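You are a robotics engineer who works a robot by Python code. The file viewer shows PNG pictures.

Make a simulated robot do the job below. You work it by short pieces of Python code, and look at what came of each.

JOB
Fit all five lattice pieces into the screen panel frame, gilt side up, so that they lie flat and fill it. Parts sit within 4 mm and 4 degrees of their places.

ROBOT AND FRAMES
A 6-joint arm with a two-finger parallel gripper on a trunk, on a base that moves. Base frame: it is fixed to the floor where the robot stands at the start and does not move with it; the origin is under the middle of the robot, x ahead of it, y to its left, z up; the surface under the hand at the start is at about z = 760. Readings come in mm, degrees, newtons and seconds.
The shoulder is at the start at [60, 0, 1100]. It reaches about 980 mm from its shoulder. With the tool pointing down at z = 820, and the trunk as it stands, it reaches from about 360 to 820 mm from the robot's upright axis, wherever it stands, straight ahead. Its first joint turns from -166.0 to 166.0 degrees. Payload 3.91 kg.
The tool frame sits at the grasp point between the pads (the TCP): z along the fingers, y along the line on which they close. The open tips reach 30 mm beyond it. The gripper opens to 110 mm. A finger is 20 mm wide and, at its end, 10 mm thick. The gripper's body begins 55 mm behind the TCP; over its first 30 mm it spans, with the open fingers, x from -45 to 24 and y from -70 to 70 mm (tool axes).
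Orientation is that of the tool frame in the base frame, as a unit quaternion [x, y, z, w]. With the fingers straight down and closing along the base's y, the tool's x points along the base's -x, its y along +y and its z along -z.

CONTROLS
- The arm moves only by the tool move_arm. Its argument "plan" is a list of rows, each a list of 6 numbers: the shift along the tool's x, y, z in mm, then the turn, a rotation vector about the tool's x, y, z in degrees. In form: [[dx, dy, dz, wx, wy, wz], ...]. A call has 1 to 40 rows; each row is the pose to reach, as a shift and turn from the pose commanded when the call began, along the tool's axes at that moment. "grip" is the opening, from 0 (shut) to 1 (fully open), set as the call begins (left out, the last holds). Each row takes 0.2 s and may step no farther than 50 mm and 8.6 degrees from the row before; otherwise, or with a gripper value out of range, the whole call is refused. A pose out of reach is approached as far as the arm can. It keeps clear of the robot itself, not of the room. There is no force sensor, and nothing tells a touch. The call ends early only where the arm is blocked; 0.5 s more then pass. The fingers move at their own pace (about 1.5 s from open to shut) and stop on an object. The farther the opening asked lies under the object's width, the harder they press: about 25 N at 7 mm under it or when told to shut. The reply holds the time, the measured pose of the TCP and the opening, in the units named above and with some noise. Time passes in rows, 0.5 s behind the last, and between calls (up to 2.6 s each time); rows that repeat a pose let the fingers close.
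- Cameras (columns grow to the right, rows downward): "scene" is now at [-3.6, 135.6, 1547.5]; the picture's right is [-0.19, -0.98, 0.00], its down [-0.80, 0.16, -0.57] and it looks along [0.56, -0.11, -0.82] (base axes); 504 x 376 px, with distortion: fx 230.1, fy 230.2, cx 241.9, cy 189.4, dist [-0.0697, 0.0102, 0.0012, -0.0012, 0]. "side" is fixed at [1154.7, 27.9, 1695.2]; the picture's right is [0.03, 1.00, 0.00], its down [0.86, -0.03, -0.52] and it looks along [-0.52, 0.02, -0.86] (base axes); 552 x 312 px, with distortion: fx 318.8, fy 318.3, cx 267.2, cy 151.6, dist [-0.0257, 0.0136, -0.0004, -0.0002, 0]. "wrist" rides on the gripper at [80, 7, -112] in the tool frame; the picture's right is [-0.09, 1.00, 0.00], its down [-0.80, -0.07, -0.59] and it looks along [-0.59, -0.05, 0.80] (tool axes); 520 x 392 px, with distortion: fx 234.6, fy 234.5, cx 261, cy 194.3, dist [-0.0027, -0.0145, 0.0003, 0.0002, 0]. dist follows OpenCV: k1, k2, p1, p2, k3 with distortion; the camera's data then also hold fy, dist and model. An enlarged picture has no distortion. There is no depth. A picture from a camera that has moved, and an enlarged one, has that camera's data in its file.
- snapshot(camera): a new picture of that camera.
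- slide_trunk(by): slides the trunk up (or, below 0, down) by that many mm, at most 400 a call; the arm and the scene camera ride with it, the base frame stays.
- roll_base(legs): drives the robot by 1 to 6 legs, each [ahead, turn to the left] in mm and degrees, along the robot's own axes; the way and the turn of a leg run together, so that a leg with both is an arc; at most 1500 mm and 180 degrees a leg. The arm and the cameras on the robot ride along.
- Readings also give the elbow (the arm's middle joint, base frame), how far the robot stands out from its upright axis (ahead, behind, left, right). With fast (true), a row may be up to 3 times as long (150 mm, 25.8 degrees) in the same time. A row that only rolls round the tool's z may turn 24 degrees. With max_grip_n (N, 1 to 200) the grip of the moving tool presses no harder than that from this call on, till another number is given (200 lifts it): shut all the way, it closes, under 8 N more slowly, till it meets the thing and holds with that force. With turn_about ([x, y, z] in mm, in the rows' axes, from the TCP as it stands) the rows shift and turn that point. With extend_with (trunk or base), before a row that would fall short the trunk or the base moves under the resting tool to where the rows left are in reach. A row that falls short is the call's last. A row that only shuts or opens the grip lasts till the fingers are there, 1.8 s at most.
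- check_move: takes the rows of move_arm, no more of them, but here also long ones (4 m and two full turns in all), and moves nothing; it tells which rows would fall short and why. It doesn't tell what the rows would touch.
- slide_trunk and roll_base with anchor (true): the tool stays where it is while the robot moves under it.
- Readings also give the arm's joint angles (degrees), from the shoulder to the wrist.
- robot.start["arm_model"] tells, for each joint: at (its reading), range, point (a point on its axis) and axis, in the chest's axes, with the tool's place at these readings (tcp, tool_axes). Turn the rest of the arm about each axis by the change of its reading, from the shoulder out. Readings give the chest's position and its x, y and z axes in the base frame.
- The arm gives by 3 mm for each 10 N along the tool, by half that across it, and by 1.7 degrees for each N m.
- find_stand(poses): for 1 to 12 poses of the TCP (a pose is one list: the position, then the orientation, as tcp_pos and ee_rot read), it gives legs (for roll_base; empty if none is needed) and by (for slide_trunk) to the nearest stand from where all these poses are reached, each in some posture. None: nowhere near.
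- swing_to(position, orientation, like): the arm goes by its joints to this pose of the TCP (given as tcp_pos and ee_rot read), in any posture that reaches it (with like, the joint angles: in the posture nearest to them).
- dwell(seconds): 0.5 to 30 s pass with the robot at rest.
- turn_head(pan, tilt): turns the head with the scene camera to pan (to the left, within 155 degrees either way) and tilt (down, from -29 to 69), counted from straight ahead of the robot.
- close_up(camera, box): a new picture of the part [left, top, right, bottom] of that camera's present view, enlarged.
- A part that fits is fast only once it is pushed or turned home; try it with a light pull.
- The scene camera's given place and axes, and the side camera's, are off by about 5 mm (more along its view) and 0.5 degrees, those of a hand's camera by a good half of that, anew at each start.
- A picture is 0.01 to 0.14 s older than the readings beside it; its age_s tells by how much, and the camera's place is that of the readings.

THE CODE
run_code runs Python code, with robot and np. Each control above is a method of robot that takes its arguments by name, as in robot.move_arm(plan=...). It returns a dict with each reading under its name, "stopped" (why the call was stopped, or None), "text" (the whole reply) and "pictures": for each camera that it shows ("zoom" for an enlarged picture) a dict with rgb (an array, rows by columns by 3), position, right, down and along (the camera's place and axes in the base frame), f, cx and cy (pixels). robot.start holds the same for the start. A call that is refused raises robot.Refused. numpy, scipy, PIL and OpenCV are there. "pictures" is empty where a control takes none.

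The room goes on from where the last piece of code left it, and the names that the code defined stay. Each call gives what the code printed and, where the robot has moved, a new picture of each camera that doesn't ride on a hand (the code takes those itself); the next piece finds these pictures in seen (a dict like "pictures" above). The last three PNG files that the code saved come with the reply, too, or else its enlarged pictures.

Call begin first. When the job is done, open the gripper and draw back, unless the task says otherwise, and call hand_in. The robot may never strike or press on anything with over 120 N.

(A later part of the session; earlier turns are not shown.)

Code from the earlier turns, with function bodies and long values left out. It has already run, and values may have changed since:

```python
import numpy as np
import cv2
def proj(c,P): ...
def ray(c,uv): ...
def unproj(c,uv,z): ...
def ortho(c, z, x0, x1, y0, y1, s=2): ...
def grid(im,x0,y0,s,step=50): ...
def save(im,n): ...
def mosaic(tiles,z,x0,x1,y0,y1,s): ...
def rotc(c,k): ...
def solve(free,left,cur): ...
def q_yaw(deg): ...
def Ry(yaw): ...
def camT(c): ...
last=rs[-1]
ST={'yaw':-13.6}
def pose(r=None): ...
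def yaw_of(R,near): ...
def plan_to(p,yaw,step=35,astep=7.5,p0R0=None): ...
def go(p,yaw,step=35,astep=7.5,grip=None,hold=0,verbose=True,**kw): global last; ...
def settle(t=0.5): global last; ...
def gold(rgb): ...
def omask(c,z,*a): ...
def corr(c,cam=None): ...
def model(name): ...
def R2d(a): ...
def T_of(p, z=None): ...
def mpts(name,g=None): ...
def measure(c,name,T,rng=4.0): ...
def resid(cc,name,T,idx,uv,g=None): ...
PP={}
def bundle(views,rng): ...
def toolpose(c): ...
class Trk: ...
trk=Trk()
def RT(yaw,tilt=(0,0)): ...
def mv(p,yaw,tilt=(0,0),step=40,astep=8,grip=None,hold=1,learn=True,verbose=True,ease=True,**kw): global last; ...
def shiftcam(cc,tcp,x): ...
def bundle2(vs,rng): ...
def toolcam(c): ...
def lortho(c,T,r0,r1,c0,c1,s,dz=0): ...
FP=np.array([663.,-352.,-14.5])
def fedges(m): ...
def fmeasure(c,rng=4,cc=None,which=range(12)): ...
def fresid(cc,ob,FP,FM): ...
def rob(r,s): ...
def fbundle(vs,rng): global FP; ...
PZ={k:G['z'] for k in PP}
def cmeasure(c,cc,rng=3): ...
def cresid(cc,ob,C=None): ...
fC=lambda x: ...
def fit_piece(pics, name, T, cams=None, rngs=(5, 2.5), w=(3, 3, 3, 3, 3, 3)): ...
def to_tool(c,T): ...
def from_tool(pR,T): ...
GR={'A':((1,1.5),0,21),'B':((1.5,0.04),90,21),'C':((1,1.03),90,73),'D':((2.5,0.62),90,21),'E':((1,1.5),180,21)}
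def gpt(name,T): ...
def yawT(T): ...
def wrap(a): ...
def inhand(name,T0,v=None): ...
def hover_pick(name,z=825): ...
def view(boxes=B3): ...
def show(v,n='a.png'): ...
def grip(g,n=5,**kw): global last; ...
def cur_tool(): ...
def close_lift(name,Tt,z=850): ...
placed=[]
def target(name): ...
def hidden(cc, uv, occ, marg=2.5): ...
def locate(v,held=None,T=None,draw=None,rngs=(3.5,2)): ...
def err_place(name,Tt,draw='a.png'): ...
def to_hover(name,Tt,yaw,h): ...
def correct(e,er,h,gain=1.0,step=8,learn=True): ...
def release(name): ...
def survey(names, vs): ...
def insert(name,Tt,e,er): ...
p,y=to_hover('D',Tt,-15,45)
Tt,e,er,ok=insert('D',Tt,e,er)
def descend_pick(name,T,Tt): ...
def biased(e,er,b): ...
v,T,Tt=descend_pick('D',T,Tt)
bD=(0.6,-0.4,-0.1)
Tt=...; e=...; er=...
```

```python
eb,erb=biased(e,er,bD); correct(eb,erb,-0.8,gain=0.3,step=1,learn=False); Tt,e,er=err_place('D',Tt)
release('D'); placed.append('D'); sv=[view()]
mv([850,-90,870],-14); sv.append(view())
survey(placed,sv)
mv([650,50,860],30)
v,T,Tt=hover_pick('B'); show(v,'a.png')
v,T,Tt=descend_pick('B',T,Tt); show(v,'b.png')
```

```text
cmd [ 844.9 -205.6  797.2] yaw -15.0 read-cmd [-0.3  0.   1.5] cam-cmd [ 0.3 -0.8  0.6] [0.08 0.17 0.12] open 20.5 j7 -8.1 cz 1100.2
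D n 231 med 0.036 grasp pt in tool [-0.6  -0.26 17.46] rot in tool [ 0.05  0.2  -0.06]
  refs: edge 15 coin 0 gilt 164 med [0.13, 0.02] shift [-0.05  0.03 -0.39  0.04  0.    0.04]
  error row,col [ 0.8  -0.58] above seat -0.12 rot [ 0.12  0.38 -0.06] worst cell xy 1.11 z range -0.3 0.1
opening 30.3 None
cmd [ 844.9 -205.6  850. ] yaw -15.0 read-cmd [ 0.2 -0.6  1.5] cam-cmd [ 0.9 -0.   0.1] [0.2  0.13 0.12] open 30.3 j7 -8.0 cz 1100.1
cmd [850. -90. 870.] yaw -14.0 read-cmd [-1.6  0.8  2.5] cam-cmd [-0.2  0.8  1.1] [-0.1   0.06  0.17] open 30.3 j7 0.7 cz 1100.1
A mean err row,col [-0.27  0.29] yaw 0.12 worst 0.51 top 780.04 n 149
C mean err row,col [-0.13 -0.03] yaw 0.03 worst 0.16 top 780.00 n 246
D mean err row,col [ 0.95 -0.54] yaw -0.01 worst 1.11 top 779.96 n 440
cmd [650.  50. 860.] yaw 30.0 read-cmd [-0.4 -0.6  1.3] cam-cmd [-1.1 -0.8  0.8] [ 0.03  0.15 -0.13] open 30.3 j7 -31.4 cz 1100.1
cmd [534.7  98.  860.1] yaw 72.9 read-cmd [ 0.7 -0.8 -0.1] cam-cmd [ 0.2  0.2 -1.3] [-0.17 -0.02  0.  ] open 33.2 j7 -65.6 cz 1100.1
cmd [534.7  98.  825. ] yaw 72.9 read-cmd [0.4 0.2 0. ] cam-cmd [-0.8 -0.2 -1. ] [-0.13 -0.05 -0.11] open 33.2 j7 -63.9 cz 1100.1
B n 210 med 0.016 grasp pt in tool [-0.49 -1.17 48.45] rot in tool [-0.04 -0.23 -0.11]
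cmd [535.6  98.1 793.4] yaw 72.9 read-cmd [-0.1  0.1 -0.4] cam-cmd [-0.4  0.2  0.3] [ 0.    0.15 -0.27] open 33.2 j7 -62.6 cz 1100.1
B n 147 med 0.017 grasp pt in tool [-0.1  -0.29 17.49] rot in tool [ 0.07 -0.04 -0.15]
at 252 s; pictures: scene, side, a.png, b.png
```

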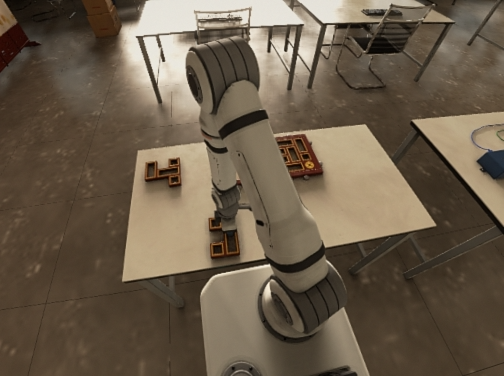

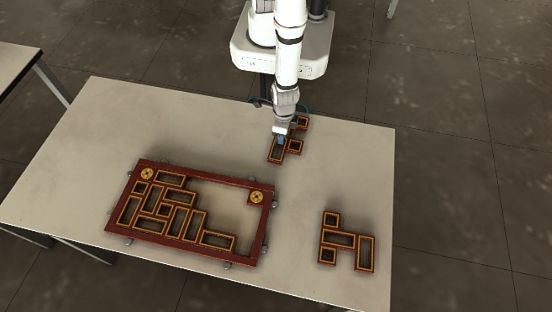

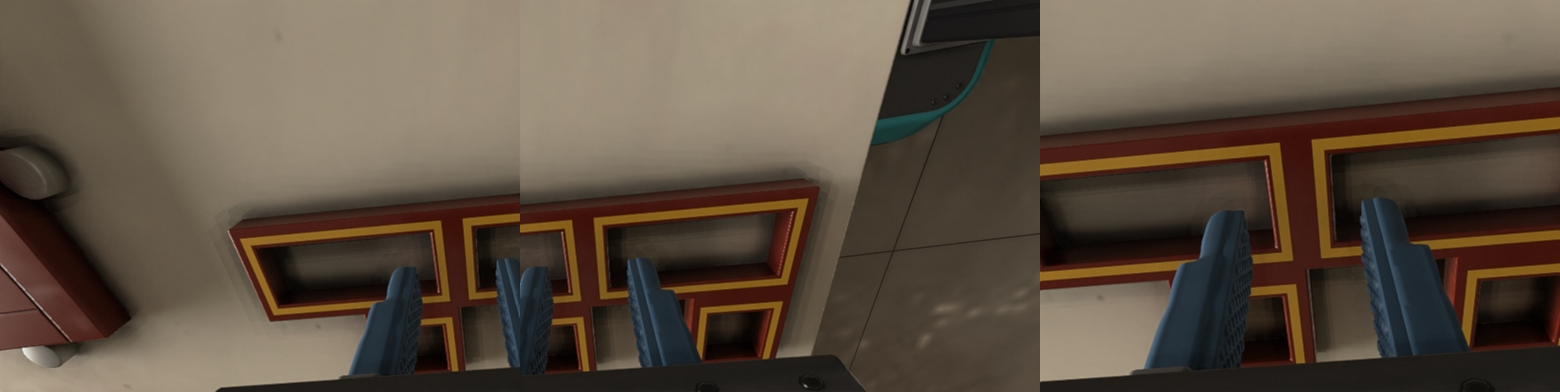

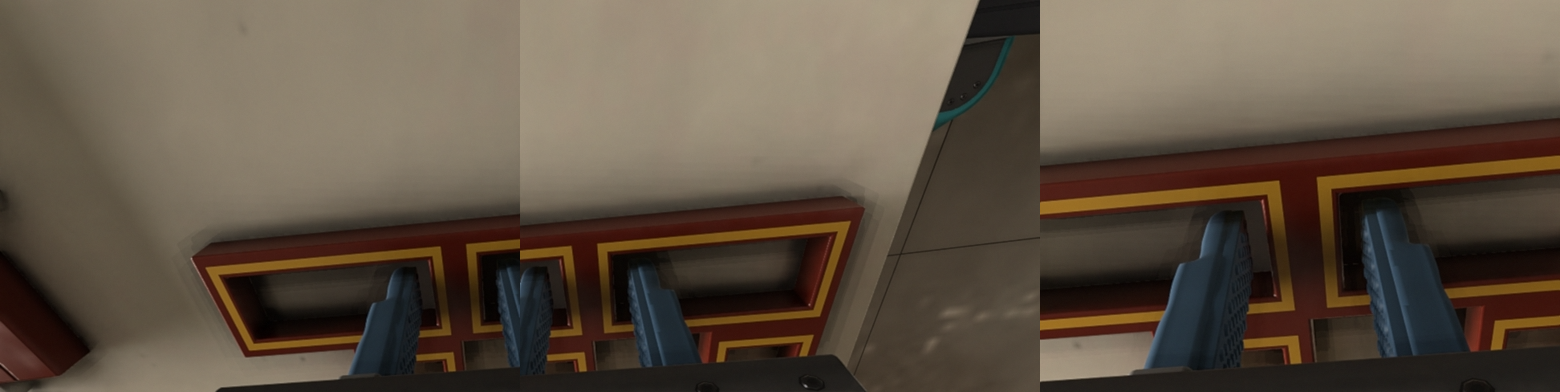

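```python
v,T,Tt=close_lift('B',Tt); show(v,'b.png')
assert abs(gpt('B',Tt)[2]-17.5)<2
p,y=to_hover('B',Tt,-15,45); print(p,y)
mv([p[0],p[1],850],y,step=25,astep=6); mv(p,y,step=10,hold=2)
Tt,e,er=err_place('B',Tt)
correct(e,er,21,gain=0.7); Tt,e,er=err_place('B',Tt)
```

```text
opening 19.9 None
B n 136 med 0.014 grasp pt in tool [-1.000e-02 -2.800e-01  1.718e+01] rot in tool [ 0.08 -0.04 -0.13]
cmd [535.6  98.1 850. ] yaw 72.9 read-cmd [ 0.2 -1.2  1. ] cam-cmd [-1.  -0.7  0.7] [ 0.02 -0.05 -0.17] open 19.9 j7 -67.0 cz 1100.1
B n 137 med 0.015 grasp pt in tool [-1.000e-02 -2.700e-01  1.718e+01] rot in tool [ 0.07 -0.03 -0.12]
[ 728.45488394 -121.1212128   842.18424938] -14.875902249830176
cmd [ 728.5 -121.1  850. ] yaw -14.9 read-cmd [ 0.6 -0.1 -0.4] cam-cmd [ 0.6 -0.3 -1. ] [0.24 0.01 0.11] open 19.9 j7 -5.3 cz 1100.1
cmd [ 728.5 -121.1  842.2] yaw -14.9 read-cmd [-0.4 -0.7 -0.3] cam-cmd [ 1.3 -0.9 -0.6] [ 0.21 -0.08  0.27] open 19.9 j7 -5.4 cz 1100.2
B n 136 med 0.014 grasp pt in tool [ 1.00e-02 -2.60e-01  1.72e+01] rot in tool [ 0.08 -0.01 -0.09]
  refs: edge 291 coin 46 gilt 111 med [0.77, 0.19, 0.03] shift [-0.93  0.19  0.95  0.01  0.07  0.02]
  error row,col [ 0.33 -0.49] above seat 45.19 rot [ 0.14 -0.    0.26] worst cell xy 0.85 z range 45.0 45.4
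cmd [ 728.4 -120.8  818. ] yaw -15.1 read-cmd [ 1.2  0.3 -0.2] cam-cmd [ 1.1 -0.   0.3] [ 0.25 -0.06 -0.05] open 19.9 j7 -4.7 cz 1100.1
B n 150 med 0.013 grasp pt in tool [ 1.000e-02 -2.500e-01  1.721e+01] rot in tool [ 0.09  0.   -0.08]
  refs: edge 188 coin 41 gilt 69 med [1.99, 0.27, 0.11] shift [-0.53 -0.02 -0.32 -0.01  0.1   0.11]
  error row,col [0.12 0.56] above seat 20.62 rot [ 0.15  0.07 -0.16] worst cell xy 0.66 z range 20.4 20.8
at 264 s; pictures: scene, side, b.png, a.png
```

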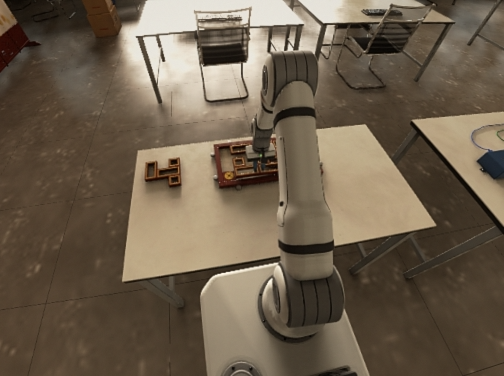

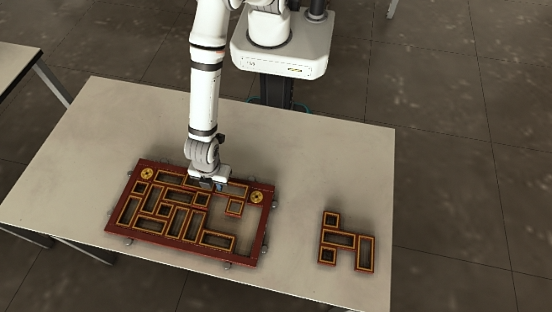

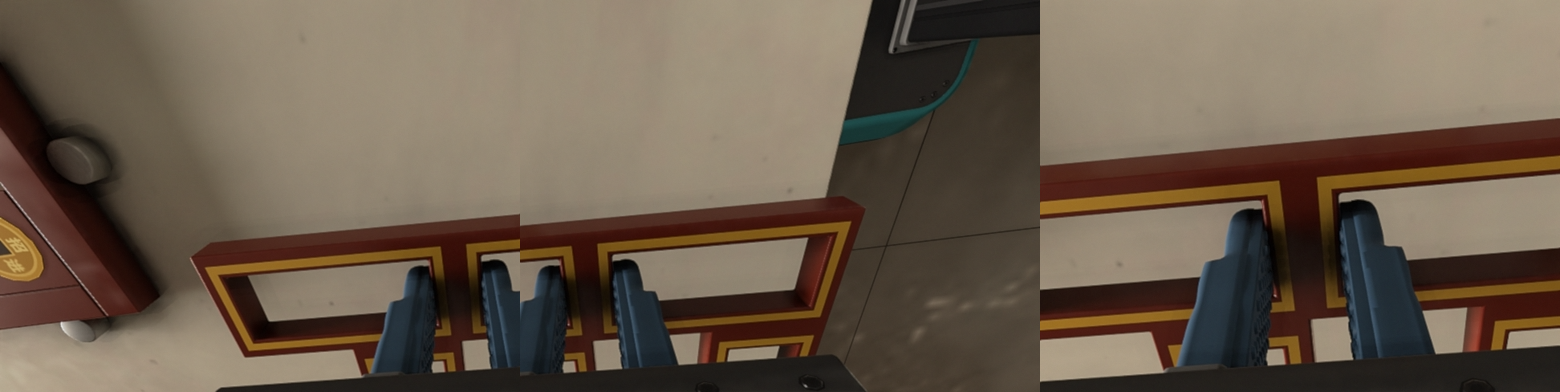

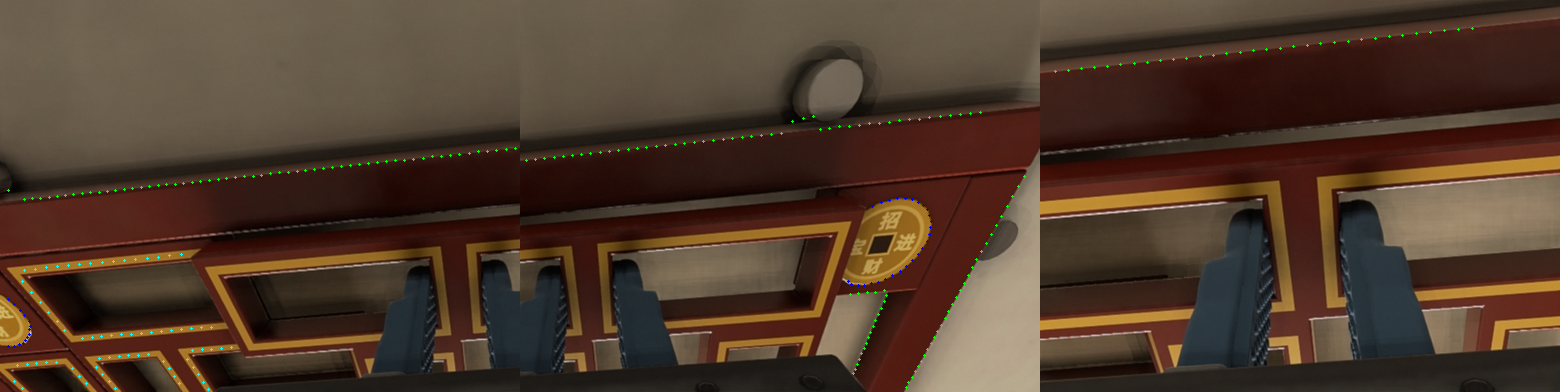

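```python
_fm=fmeasure
def fmeasure(c,rng=4,cc=None,which=range(12)):
    return [o for o in _fm(c,rng,cc,which) if not(o[1] and o[0] in (3,4,7))]
Tt,e,er=err_place('B',Tt)
```

```text
B n 152 med 0.015 grasp pt in tool [ 1.00e-02 -2.50e-01  1.72e+01] rot in tool [ 0.09  0.01 -0.08]
  refs: edge 35 coin 41 gilt 69 med [0.09, 0.14, 0.02] shift [-0.28 -0.04 -0.47 -0.02  0.05  0.04]
  error row,col [0.47 0.53] above seat 20.54 rot [ 0.15  0.03 -0.22] worst cell xy 0.94 z range 20.4 20.7
at 264 s; pictures: a.png
```

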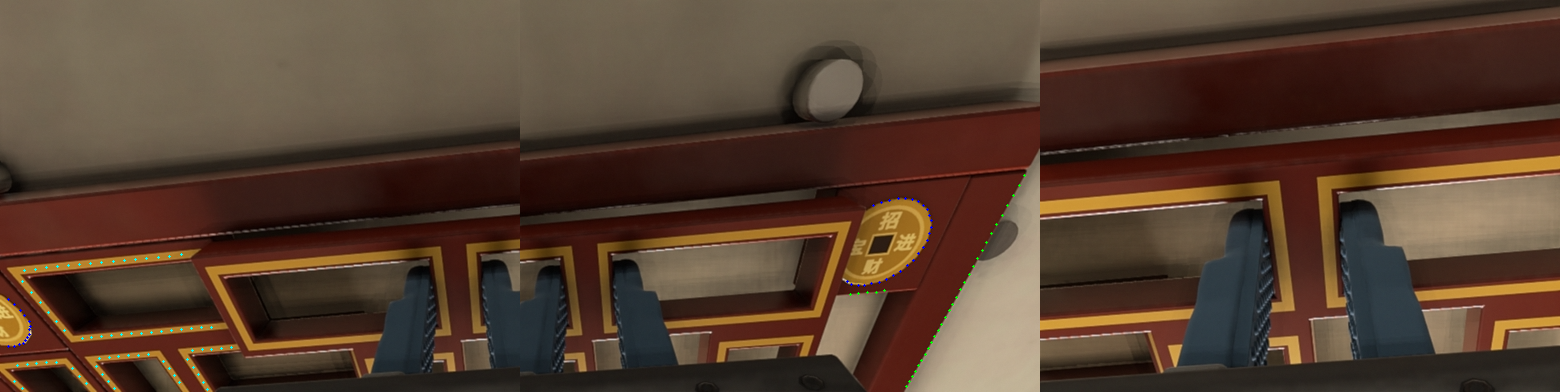

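```python
def correct(e,er,h,gain=1.0,step=8,learn=True):
    pc,Rc=trk.cmd(); yaw=yaw_of(Rc,ST['yaw'])
    mv([pc[0]-gain*e[0],pc[1]-gain*e[1],pc[2]-e[2]+h],yaw-0.7*gain*er[2],step=step,hold=2,learn=learn)
def insert(name,Tt,e,er,b):
    z0=gpt(name,Tt)[2]
    for i in range(5):
        eb,erb=biased(e,er,b)
        if e[2]<19.5 and np.linalg.norm(eb[:2])<0.5 and abs(erb[2])<0.2: break
        correct(eb,erb,18.3,gain=0.6,step=2,learn=False); Tt,e,er=err_place(name,Tt)
    for h,gn in ((12,0.4),(5,0.5),(0.9,0.5)):
        eb,erb=biased(e,er,b); correct(eb,erb,h,gain=gn,step=2,learn=False); Tt,e,er=err_place(name,Tt)
        if e[2]>max(h,0)+1.8 or abs(gpt(name,Tt)[2]-z0)>0.6 or np.hypot(er[0],er[1])>0.8: print('NOT GOING DOWN FREELY'); return Tt,e,er,False
    for i in range(4):
        eb,erb=biased(e,er,b)
        if np.linalg.norm(eb[:2])<0.45 and abs(erb[2])<0.16: break
        correct(eb,erb,0.8,gain=0.6,step=1,learn=False); Tt,e,er=err_place(name,Tt)
    eb,erb=biased(e,er,b); correct(eb,erb,-0.9,gain=0.3,step=1,learn=False); Tt,e,er=err_place(name,Tt)
    return Tt,e,er,e[2]<0.6
Tt,e,er,ok=insert('B',Tt,e,er,(-0.35,0.1,0)); print(ok)
if ok:
    release('B'); placed.append('B'); sv=[view()]
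    mv([800,-80,870],-110); sv.append(view()); mv([800,-90,870],-14); sv.append(view())
    survey(placed,sv); show(sv[-1],'b.png')
```

```text
cmd [ 727.9 -120.9  815.8] yaw -15.0 read-cmd [0.7 0.1 0.6] cam-cmd [-0.1  0.9  0.6] [ 0.21  0.   -0.16] open 19.9 j7 -4.8 cz 1100.1
B n 150 med 0.014 grasp pt in tool [ 0.02 -0.25 17.2 ] rot in tool [ 0.09  0.   -0.08]
  refs: edge 33 coin 42 gilt 67 med [0.1, 0.12, 0.02] shift [ 0.04 -0.41 -0.5  -0.02  0.01  0.04]
  error row,col [-0.82  0.61] above seat 18.62 rot [ 0.1   0.04 -0.25] worst cell xy 1.33 z range 18.5 18.7
cmd [ 728.1 -121.3  815.4] yaw -14.9 read-cmd [ 0.3 -0.  -1. ] cam-cmd [-0.6  0.   0.3] [ 0.22 -0.   -0.27] open 19.9 j7 -4.9 cz 1100.1
B n 150 med 0.013 grasp pt in tool [ 0.02 -0.25 17.2 ] rot in tool [ 0.09  0.   -0.08]
  refs: edge 34 coin 43 gilt 67 med [0.1, 0.14, 0.02] shift [ 0.15 -0.22 -0.47 -0.01  0.01  0.05]
  error row,col [-0.81 -0.48] above seat 18.05 rot [ 0.12  0.03 -0.24] worst cell xy 1.24 z range 17.9 18.2
cmd [ 728.4 -121.   815.7] yaw -14.8 read-cmd [-0.3 -0.3 -0.2] cam-cmd [ 0.2  0.1 -0.6] [ 0.29 -0.    0.25] open 19.9 j7 -5.2 cz 1100.1
B n 153 med 0.016 grasp pt in tool [ 1.000e-02 -2.600e-01  1.721e+01] rot in tool [ 0.09 -0.01 -0.08]
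  refs: edge 34 coin 39 gilt 68 med [0.07, 0.16, 0.03] shift [ 0.22 -0.15  0.13 -0.04 -0.   -0.03]
  error row,col [0.34 0.09] above seat 18.04 rot [0.16 0.01 0.29] worst cell xy 0.74 z range 17.8 18.2
cmd [ 728.  -120.9  816. ] yaw -14.9 read-cmd [-0.2  0.1 -0.2] cam-cmd [-0.2  0.7 -0.6] [0.2  0.02 0.22] open 19.9 j7 -5.2 cz 1100.1
B n 151 med 0.013 grasp pt in tool [ 1.000e-02 -2.600e-01  1.721e+01] rot in tool [ 0.08 -0.   -0.07]
  refs: edge 33 coin 40 gilt 68 med [0.12, 0.17, 0.02] shift [ 0.36 -0.26  0.16 -0.04 -0.02  0.07]
  error row,col [-0.44  0.63] above seat 18.29 rot [0.08 0.03 0.24] worst cell xy 1.14 z range 18.2 18.4
cmd [ 728.  -121.2  816. ] yaw -15.0 read-cmd [-0.2  0.1 -0.3] cam-cmd [-0.5  0.1  0.5] [ 0.21  0.09 -0.08] open 19.9 j7 -4.7 cz 1100.1
B n 149 med 0.015 grasp pt in tool [ 0.02 -0.25 17.19] rot in tool [ 0.09  0.01 -0.07]
  refs: edge 34 coin 43 gilt 67 med [0.08, 0.12, 0.02] shift [ 0.42 -0.41 -0.46 -0.02 -0.01  0.  ]
  error row,col [-0.48 -0.48] above seat 18.87 rot [ 0.11  0.11 -0.24] worst cell xy 0.93 z range 18.7 19.0
cmd [ 728.1 -121.   809.1] yaw -14.9 read-cmd [ 1.4 -0.7  0.1] cam-cmd [ 0.7 -0.4 -1.4] [ 0.11 -0.01 -0.17] open 19.9 j7 -4.6 cz 1100.1
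B n 151 med 0.014 grasp pt in tool [ 0.02 -0.26 17.2 ] rot in tool [ 0.11 -0.04 -0.07]
  refs: edge 30 coin 41 gilt 62 med [0.13, 0.15, 0.04] shift [ 0.1  -0.18  0.55 -0.05 -0.02  0.07]
  error row,col [ 0.59 -0.34] above seat 11.09 rot [-0.06 -0.05 -0.19] worst cell xy 0.98 z range 11.0 11.2
cmd [ 727.7 -120.7  803. ] yaw -14.9 read-cmd [0.3 0.3 0.6] cam-cmd [ 0.7  0.  -0. ] [ 0.04  0.02 -0.14] open 19.9 j7 -4.7 cz 1100.1
B n 152 med 0.016 grasp pt in tool [ 0.02 -0.25 17.2 ] rot in tool [ 0.12 -0.02 -0.07]
  refs: edge 28 coin 40 gilt 80 med [0.16, 0.11, 0.05] shift [-0.28 -0.39  0.15  0.    0.   -0.01]
  error row,col [-0.35  0.02] above seat 5.92 rot [-0.08  0.03 -0.17] worst cell xy 0.58 z range 5.8 6.0
cmd [ 727.7 -120.7  798. ] yaw -14.8 read-cmd [ 0.2 -0.2  0.8] cam-cmd [ 1.   0.3 -0.3] [-0.06 -0.03 -0.17] open 19.9 j7 -4.6 cz 1100.1
B n 153 med 0.014 grasp pt in tool [ 0.02 -0.25 17.2 ] rot in tool [ 0.12 -0.02 -0.07]
  refs: edge 26 coin 40 gilt 68 med [0.25, 0.13, 0.05] shift [-0.41 -0.59  0.13 -0.02  0.01  0.05]
  error row,col [-0.18  0.21] above seat 0.61 rot [-0.2  -0.01 -0.08] worst cell xy 0.36 z range 0.3 0.9
cmd [ 727.7 -120.7  796.5] yaw -14.8 read-cmd [-1.3  0.9  0.8] cam-cmd [ 0.5 -0.8  1.7] [-0.06 -0.09 -0.07] open 19.9 j7 -4.7 cz 1100.2
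B n 150 med 0.015 grasp pt in tool [ 0.   -0.26 17.19] rot in tool [ 0.05  0.06 -0.05]
  refs: edge 26 coin 40 gilt 65 med [0.13, 0.12, 0.04] shift [-0.19  0.38 -1.02  0.07  0.04  0.03]
  error row,col [-0.62  0.07] above seat -0.12 rot [-0.02  0.02 -0.01] worst cell xy 0.65 z range -0.2 -0.1
True
opening 30.4 None
cmd [ 727.7 -120.7  850. ] yaw -14.8 read-cmd [-0.1 -0.3 -0.2] cam-cmd [-0.3 -0.3 -0.6] [ 0.07 -0.06 -0.08] open 30.4 j7 -4.6 cz 1100.1
cmd [800. -80. 870.] yaw -110.0 read-cmd [ 0.2 -1.3 -0.5] cam-cmd [ 0.5 -2.1 -0.3] [0.15 0.06 0.02] open 30.4 j7 96.1 cz 1100.1
cmd [800. -90. 870.] yaw -14.0 read-cmd [ 0.9 -0.1  0.4] cam-cmd [ 0.1 -1.2 -0.8] [0.33 0.02 0.19] open 30.4 j7 -1.2 cz 1100.1
A mean err row,col [-0.24 -0.19] yaw -0.02 worst 0.34 top 779.84 n 242
C mean err row,col [-0.06 -0.38] yaw -0.00 worst 0.39 top 779.73 n 114
D mean err row,col [ 0.96 -0.83] yaw -0.05 worst 1.34 top 779.82 n 256
B mean err row,col [-0.64 -0.15] yaw -0.03 worst 0.69 top 779.93 n 710
at 284 s; pictures: scene, side, a.png, b.png
```

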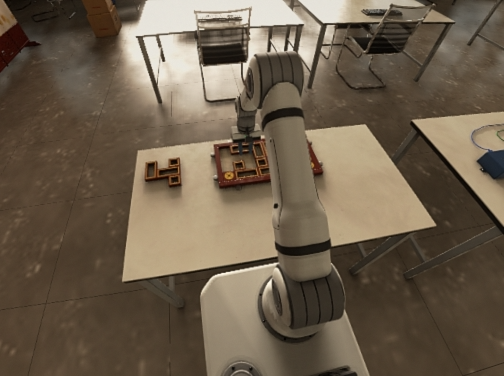

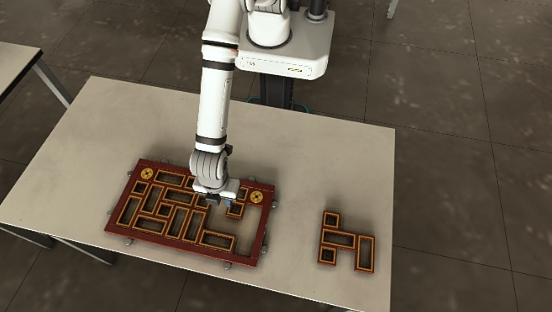

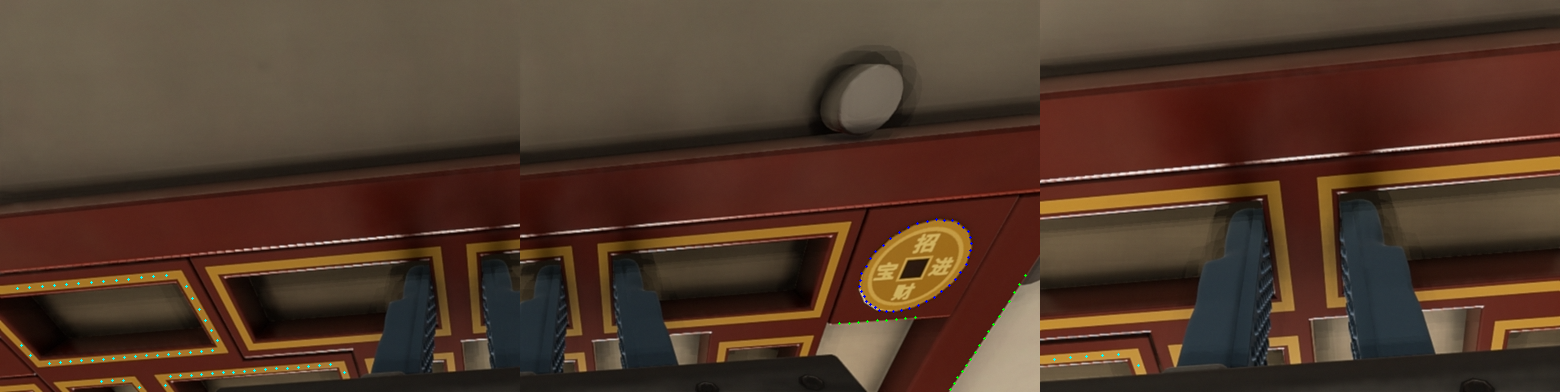

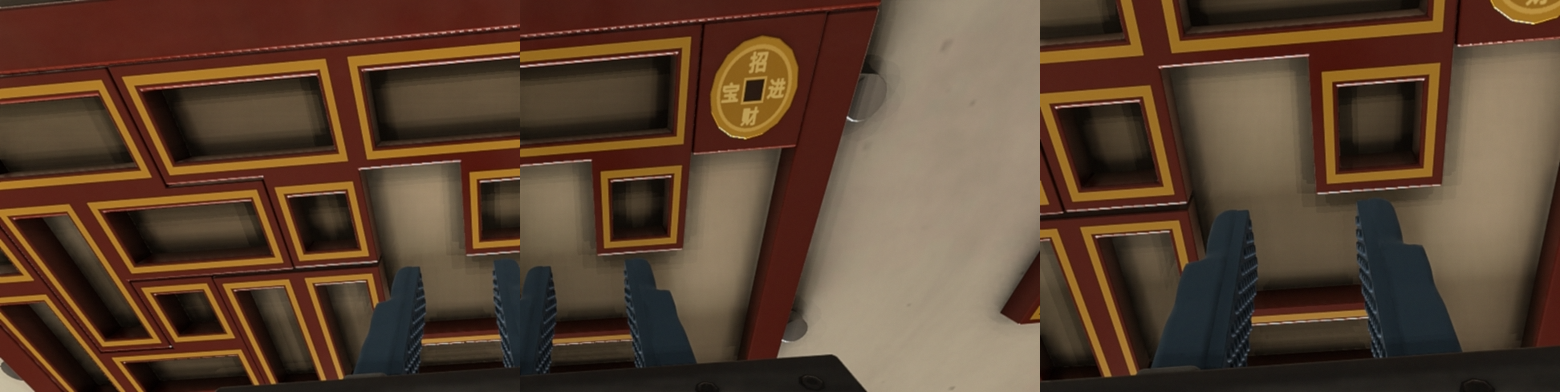

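```python
mv([860,200,865],100)
v,T,Tt=hover_pick('E'); show(v,'a.png')
v,T,Tt=descend_pick('E',T,Tt); show(v,'b.png')
```

```text
cmd [860. 200. 865.] yaw 100.0 read-cmd [1.1 0.1 0.7] cam-cmd [ 0.2 -0.1 -0.2] [ 0.21 -0.17  0.03] open 30.4 j7 -88.3 cz 1100.1
cmd [908.7 289.7 865.1] yaw 166.9 read-cmd [ 0.7 -0.4 -0.2] cam-cmd [-0.6 -0.3 -0.6] [-0.26  0.01 -0.04] open 33.0 j7 -149.0 cz 1100.1
cmd [908.7 289.7 825. ] yaw 166.9 read-cmd [ 0.7 -0.1  1.7] cam-cmd [-1.7  0.5  0.4] [-0.26  0.01 -0.08] open 33.0 j7 -148.8 cz 1100.2
E n 226 med 0.023 grasp pt in tool [ 0.5  -0.88 49.5 ] rot in tool [ 0.22 -0.05 -0.08]
cmd [909.1 290.3 793.4] yaw 166.9 read-cmd [ 0.9 -0.7 -0.1] cam-cmd [-0.3  0.1  0.2] [-0.13  0.03 -0.09] open 33.0 j7 -148.8 cz 1100.1
E n 200 med 0.019 grasp pt in tool [-0.64 -0.06 17.44] rot in tool [ 0.19 -0.09 -0.08]
at 294 s; pictures: scene, side, a.png, b.png
```

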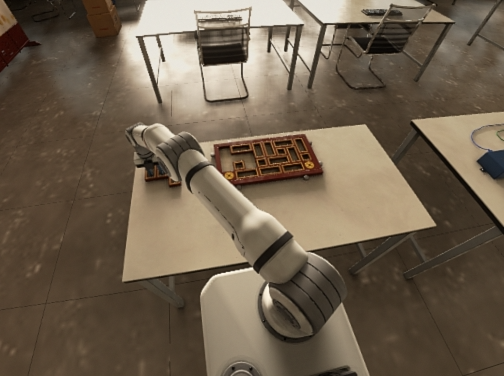

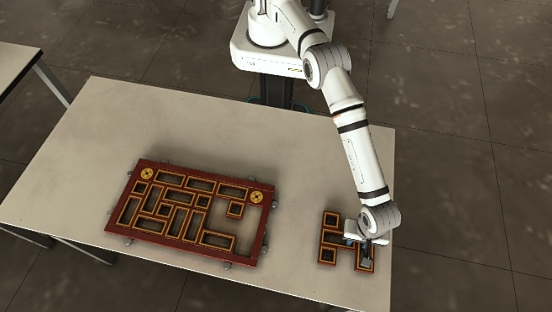

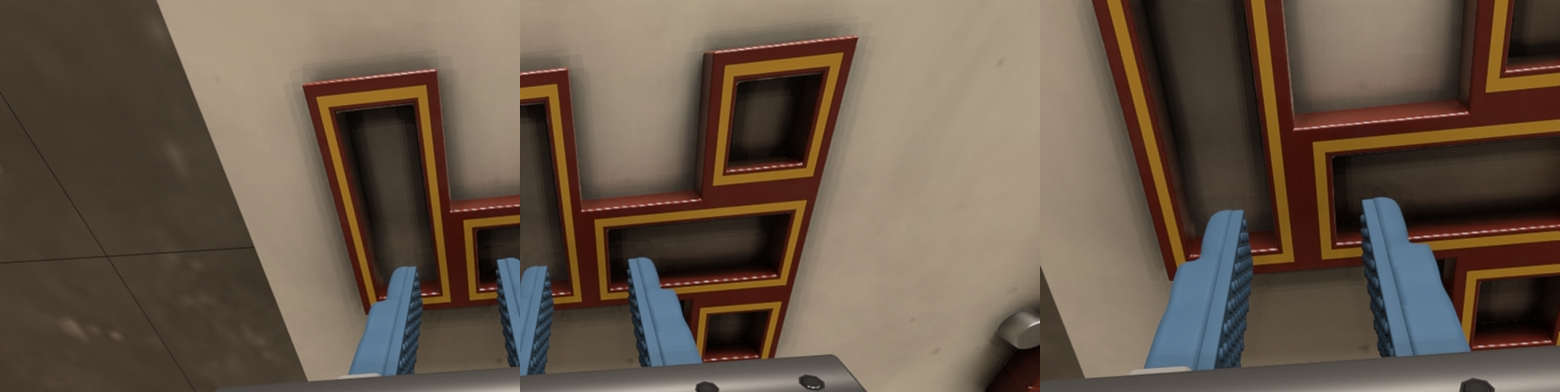

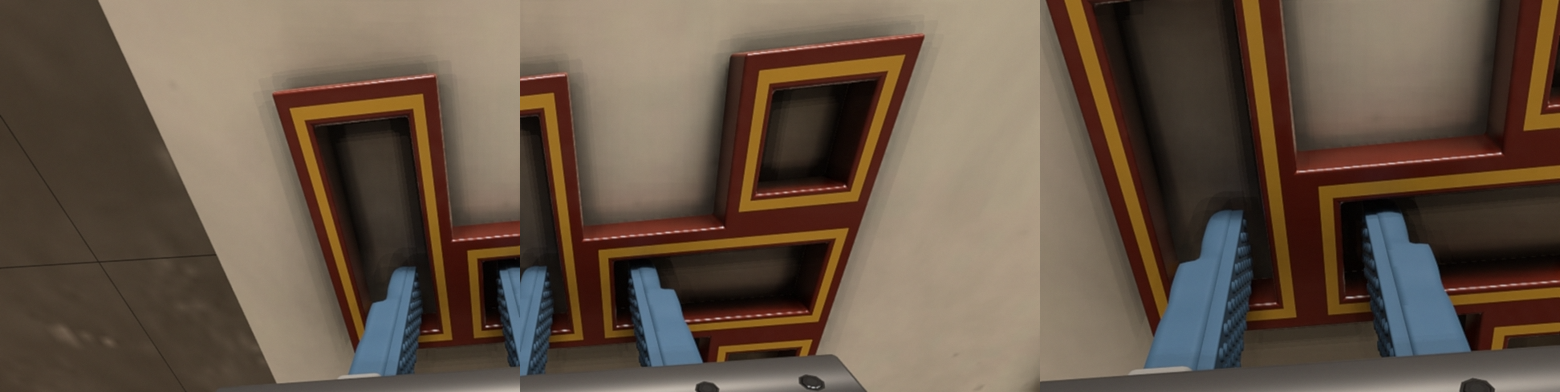

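```python
v,T,Tt=close_lift('E',Tt); show(v,'b.png')
assert abs(gpt('E',Tt)[2]-17.5)<2
p,y=to_hover('E',Tt,-15,45); print(p,y)
mv([p[0],p[1],850],y,step=25,astep=6); mv(p,y,step=10,hold=2)
Tt,e,er=err_place('E',Tt)
correct(e,er,21,gain=0.6); Tt,e,er=err_place('E',Tt)
```

```text
opening 20.3 None
E n 185 med 0.019 grasp pt in tool [-0.87 -0.26 18.01] rot in tool [ 0.11 -0.06 -0.03]
cmd [909.2 290.2 850. ] yaw 166.9 read-cmd [ 1.8  0.5 -0.6] cam-cmd [ 0.9 -0.4 -0. ] [-0.2  -0.05 -0.18] open 20.3 j7 -148.8 cz 1100.1
E n 181 med 0.019 grasp pt in tool [-0.88 -0.26 18.01] rot in tool [ 0.11 -0.05 -0.02]
[839.50424404 -96.56846048 843.00662563] -14.780206031985273
cmd [839.5 -96.6 850. ] yaw -14.8 read-cmd [-0.  -0.7  0.7] cam-cmd [ 0.3 -1.6  0.3] [-0.03 -0.11 -0.06] open 20.3 j7 0.6 cz 1100.1
cmd [839.5 -96.6 843. ] yaw -14.8 read-cmd [ 0.4 -0.2  1.2] cam-cmd [-1.5 -0.6  0.4] [-0.07 -0.05  0.04] open 20.3 j7 0.6 cz 1100.2
E n 172 med 0.019 grasp pt in tool [-0.88 -0.24 17.98] rot in tool [ 0.15 -0.06 -0.02]
  refs: edge 0 coin 10 gilt 364 med [0.16, 0.03] shift [ 0.85 -0.2  -0.57  0.05 -0.05  0.02]
  error row,col [-0.33 -0.73] above seat 44.90 rot [-0.18 -0.12  0.05] worst cell xy 0.87 z range 44.6 45.0
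cmd [839.8 -96.2 819.1] yaw -14.8 read-cmd [ 1.2 -0.2 -0. ] cam-cmd [-0.4 -0.2  0.3] [-0.01 -0.13 -0.03] open 20.3 j7 0.6 cz 1100.1
E n 178 med 0.018 grasp pt in tool [-0.88 -0.25 17.98] rot in tool [ 0.14 -0.07 -0.01]
  refs: edge 36 coin 0 gilt 200 med [0.07, 0.03] shift [ 0.72 -0.4  -0.45  0.01 -0.02  0.1 ]
  error row,col [0.77 0.09] above seat 20.99 rot [-0.16 -0.18  0.04] worst cell xy 0.79 z range 20.7 21.0
at 308 s; pictures: scene, side, b.png, a.png
```

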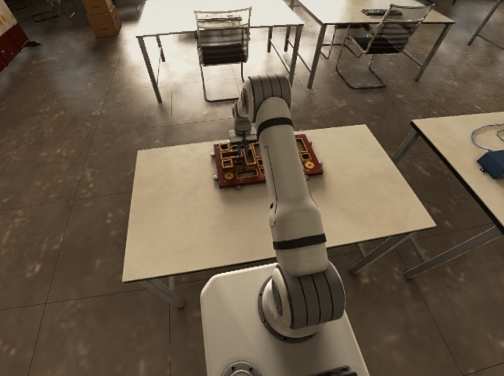

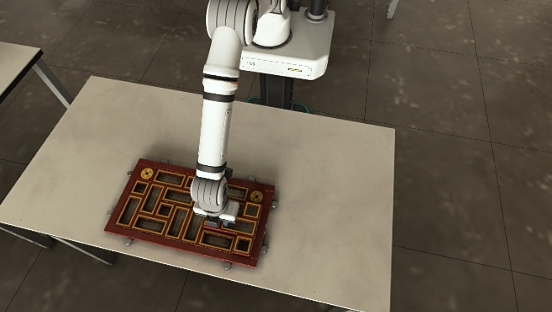

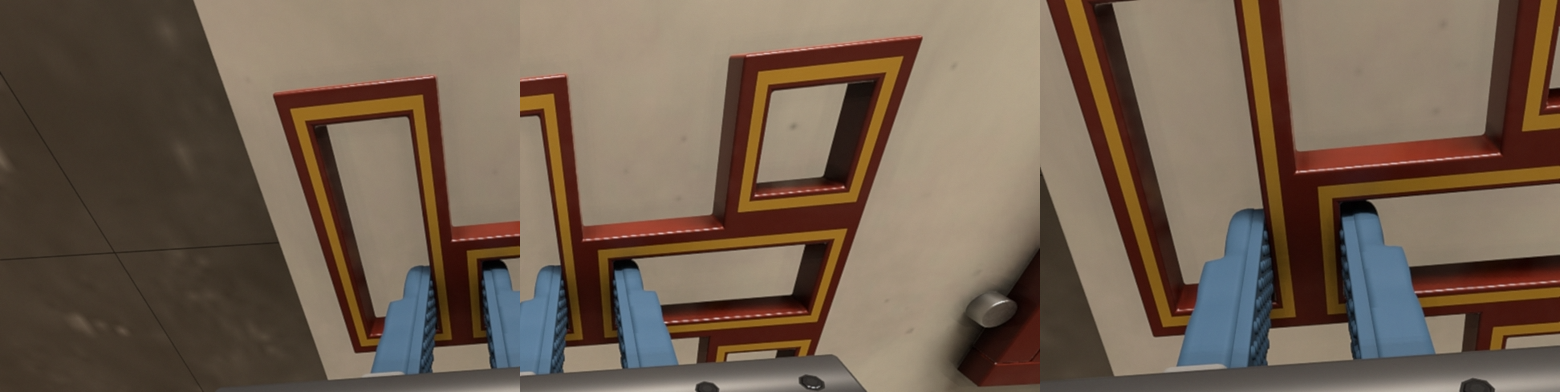

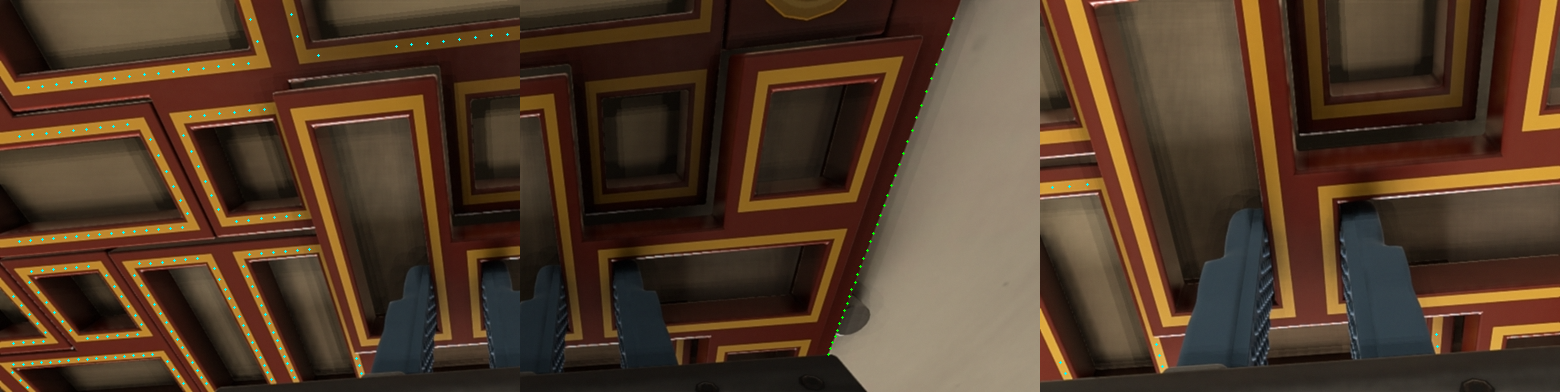

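```python
z0=gpt('E',Tt)[2]; ok=True
for h,gn in ((18.3,0.35),(13,0.3),(6,0.3),(-1.0,0.3)):
    correct(e,er,h,gain=gn,step=2,learn=False); Tt,e,er=err_place('E',Tt)
    if e[2]>max(h,0)+1.6 or abs(gpt('E',Tt)[2]-z0)>0.6 or np.hypot(er[0],er[1])>0.8 or (h>16 and np.linalg.norm(e[:2])>1.0): ok=False; print('halt'); break
print(ok)
```

```text
cmd [839.6 -96.2 816.4] yaw -14.8 read-cmd [-0.1  0.9  0.3] cam-cmd [-1.1  1.3  0.1] [ 0.02 -0.13  0.09] open 20.3 j7 0.6 cz 1100.1
E n 185 med 0.021 grasp pt in tool [-0.88 -0.25 17.98] rot in tool [ 0.15 -0.07 -0.01]
  refs: edge 36 coin 0 gilt 198 med [0.05, 0.04] shift [ 0.93 -1.27  0.02 -0.03 -0.04  0.02]
  error row,col [-0.04  0.3 ] above seat 18.60 rot [-0.18 -0.2   0.06] worst cell xy 0.38 z range 18.2 18.7
cmd [839.6 -96.3 810.8] yaw -14.8 read-cmd [-1.  -0.2 -0.3] cam-cmd [-0.1  0.7  0.3] [-0.07 -0.23  0.08] open 20.3 j7 0.6 cz 1100.1
E n 182 med 0.019 grasp pt in tool [-0.88 -0.25 17.99] rot in tool [ 0.15 -0.06 -0.01]
  refs: edge 34 coin 0 gilt 223 med [0.05, 0.04] shift [ 0.48 -1.21 -0.67  0.04  0.02  0.01]
  error row,col [ 0.48 -0.08] above seat 12.46 rot [-0.19 -0.23  0.02] worst cell xy 0.51 z range 12.0 12.5
cmd [839.4 -96.2 804.4] yaw -14.8 read-cmd [ 0.2 -0.6 -0.6] cam-cmd [-0.2  0.3 -0.9] [-0.07 -0.06  0.07] open 20.3 j7 0.6 cz 1100.1
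E n 184 med 0.019 grasp pt in tool [-0.88 -0.25 17.98] rot in tool [ 0.16 -0.07 -0.01]
  refs: edge 33 coin 0 gilt 255 med [0.14, 0.03] shift [ 0.22 -0.58  0.91  0.03 -0.05  0.03]
  error row,col [0.06 0.16] above seat 6.42 rot [-0.2  -0.14  0.03] worst cell xy 0.19 z range 6.0 6.5
cmd [839.4 -96.3 797. ] yaw -14.8 read-cmd [ 0.5 -1.   1.4] cam-cmd [-0.1 -0.5  0.1] [0.06 0.03 0.09] open 20.3 j7 0.4 cz 1100.2
E n 182 med 0.018 grasp pt in tool [-0.89 -0.25 17.99] rot in tool [ 0.09 -0.01  0.01]
  refs: edge 33 coin 0 gilt 237 med [0.13, 0.03] shift [-0.18 -0.32  0.79  0.04 -0.04  0.02]
  error row,col [-0.13 -0.46] above seat -0.11 rot [0.01 0.01 0.01] worst cell xy 0.49 z range -0.1 -0.1
True
at 314 s; pictures: scene, side, a.png
```

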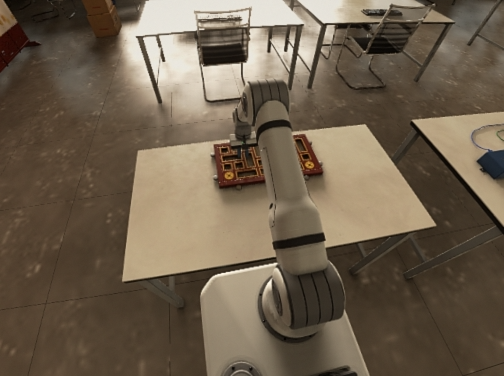

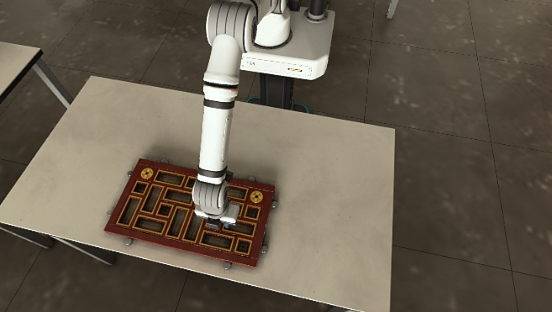

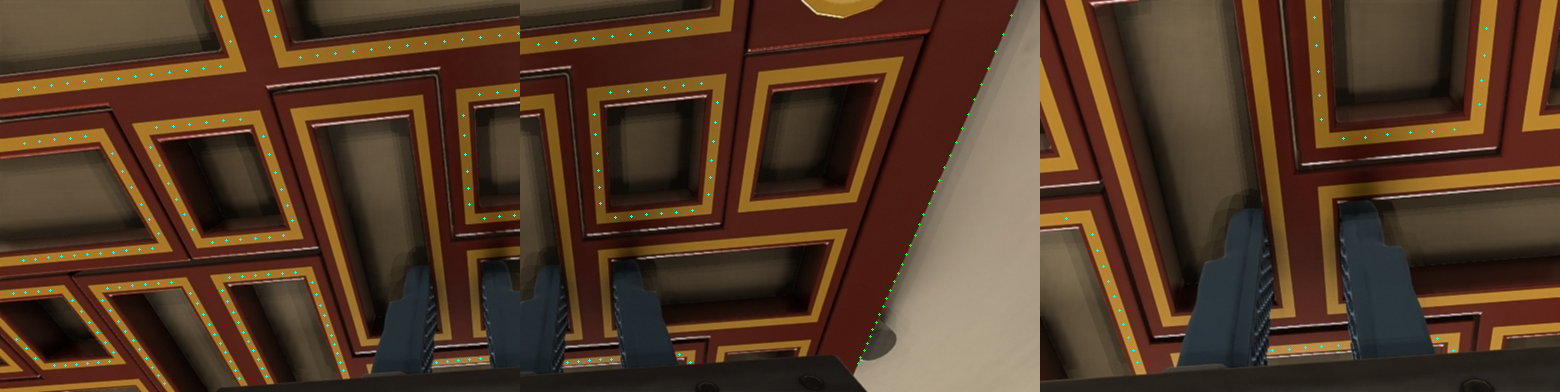

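```python
release('E'); placed.append('E'); sv=[view()]
for p,y in (([850,-110,900],-14),([800,-280,900],-14),([800,-200,900],-105)):
    mv(p,y); sv.append(view())
survey(placed,sv)
for k in placed:
    v=sv[2] if k in 'AC' else sv[1]
    T,n,md=fit_piece(v['z'],k,T_of(PP[k],PZ[k])); print(k,'tilt %.2f'%np.degrees(np.arccos(T[0][2,2])),n)
mv([640,-20,1020],-14,grip=1.0,hold=3); settle(2)
z=robot.close_up(camera='side',box=[95,145,285,280])['pictures']['zoom']; save(cv2.resize(z['rgb'],None,fx=2,fy=2,interpolation=cv2.INTER_CUBIC),'a.png'); print(last['text'])
```

```text
opening 30.3 None
cmd [839.4 -96.3 850. ] yaw -14.8 read-cmd [-0.1 -0.4 -0.2] cam-cmd [-2.3  0.3 -0.2] [ 0.02 -0.16  0.11] open 30.3 j7 0.5 cz 1100.1
cmd [ 850. -110.  900.] yaw -14.0 read-cmd [-1.7 -0.3  1.1] cam-cmd [-0.7 -0.2  0.4] [ 0.12 -0.08 -0.3 ] open 30.3 j7 -1.0 cz 1100.1
cmd [ 800. -280.  900.] yaw -14.0 read-cmd [-0.5  0.   1.6] cam-cmd [ 0.  -2.   0.1] [ 0.08  0.05 -0.24] open 30.3 j7 -15.9 cz 1100.1
cmd [ 800. -200.  900.] yaw -105.0 read-cmd [0.  0.1 1.5] cam-cmd [ 0.3 -1.8  1. ] [ 0.16 -0.    0.22] open 30.3 j7 80.7 cz 1100.1
A mean err row,col [-0.24 -0.01] yaw -0.02 worst 0.25 top 780.02 n 547
C mean err row,col [-0.12 -0.06] yaw 0.02 worst 0.16 top 780.07 n 547
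D mean err row,col [ 0.99 -0.57] yaw -0.01 worst 1.16 top 780.02 n 793
B mean err row,col [-0.63  0.03] yaw -0.01 worst 0.65 top 780.00 n 434
E mean err row,col [-0.17 -0.32] yaw 0.01 worst 0.38 top 780.00 n 669
A tilt 0.08 203
C tilt 0.04 268
D tilt 0.12 229
B tilt 0.06 97
E tilt 0.10 267
cmd [ 640.  -20. 1020.] yaw -14.0 read-cmd [0.3 0.7 0.1] cam-cmd [-0.9  0.9  0.4] [-0.02 -0.04  0.07] open 109.6 j7 3.2 cz 1100.1
t: 330.5
tcp_pos: [640.3, -19.3, 1020.1]
ee_rot: [0.121, 0.993, -0.001, 0.001]
opening: 109.6
joint angles: [-2.8, 18.1, 0.0, 118.5, -0.1, 43.2, 3.3]
elbow: [362.2, 28.4, 1469.7]
trunk travel left (down, up): [-525.0, 85.0]
robot x, y, heading: [145.1, 77.2, -13.3]
stands out: [550.0, 260.0, 263.0, 263.0]
chest position: [147.4, 77.7, 1100.1]
chest axes: [[0.9718, -0.2358, -0.0001], [0.2358, 0.9718, 0.0], [0.0001, 0.0, 1.0]]
head pan, tilt: [-11.2, 55.0]
at 331 s; pictures: scene, side, a.png
```

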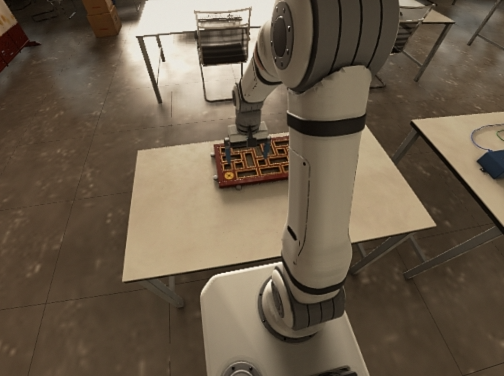

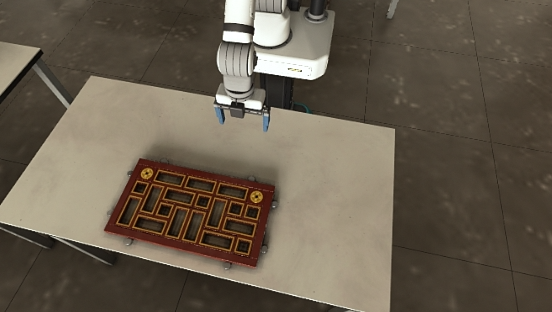

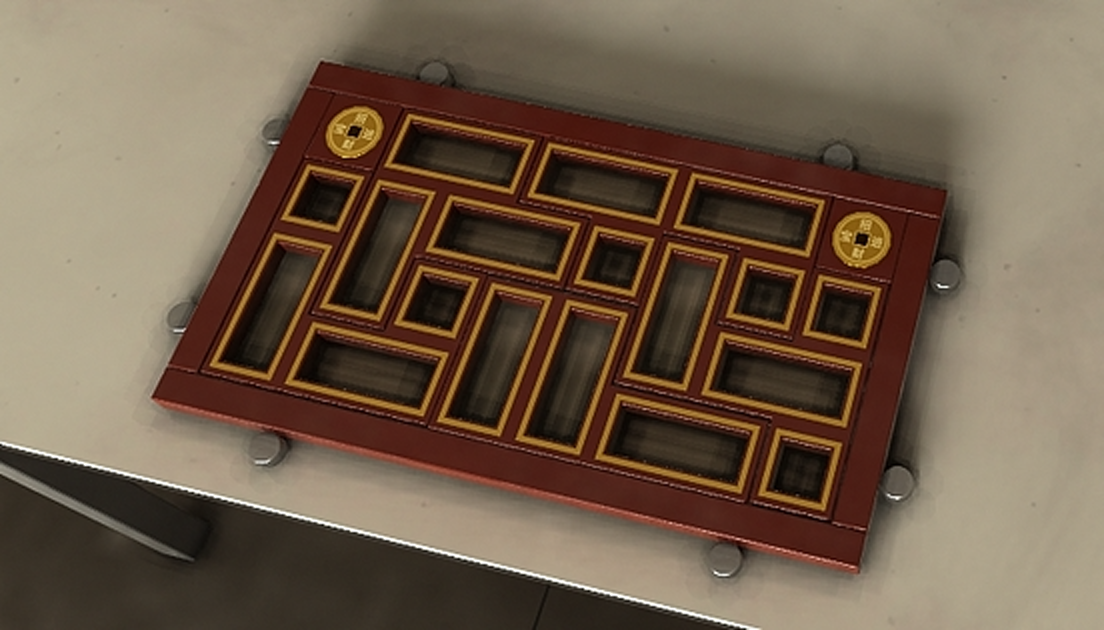

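Request:
hand_in()

```text
Handed in.
```

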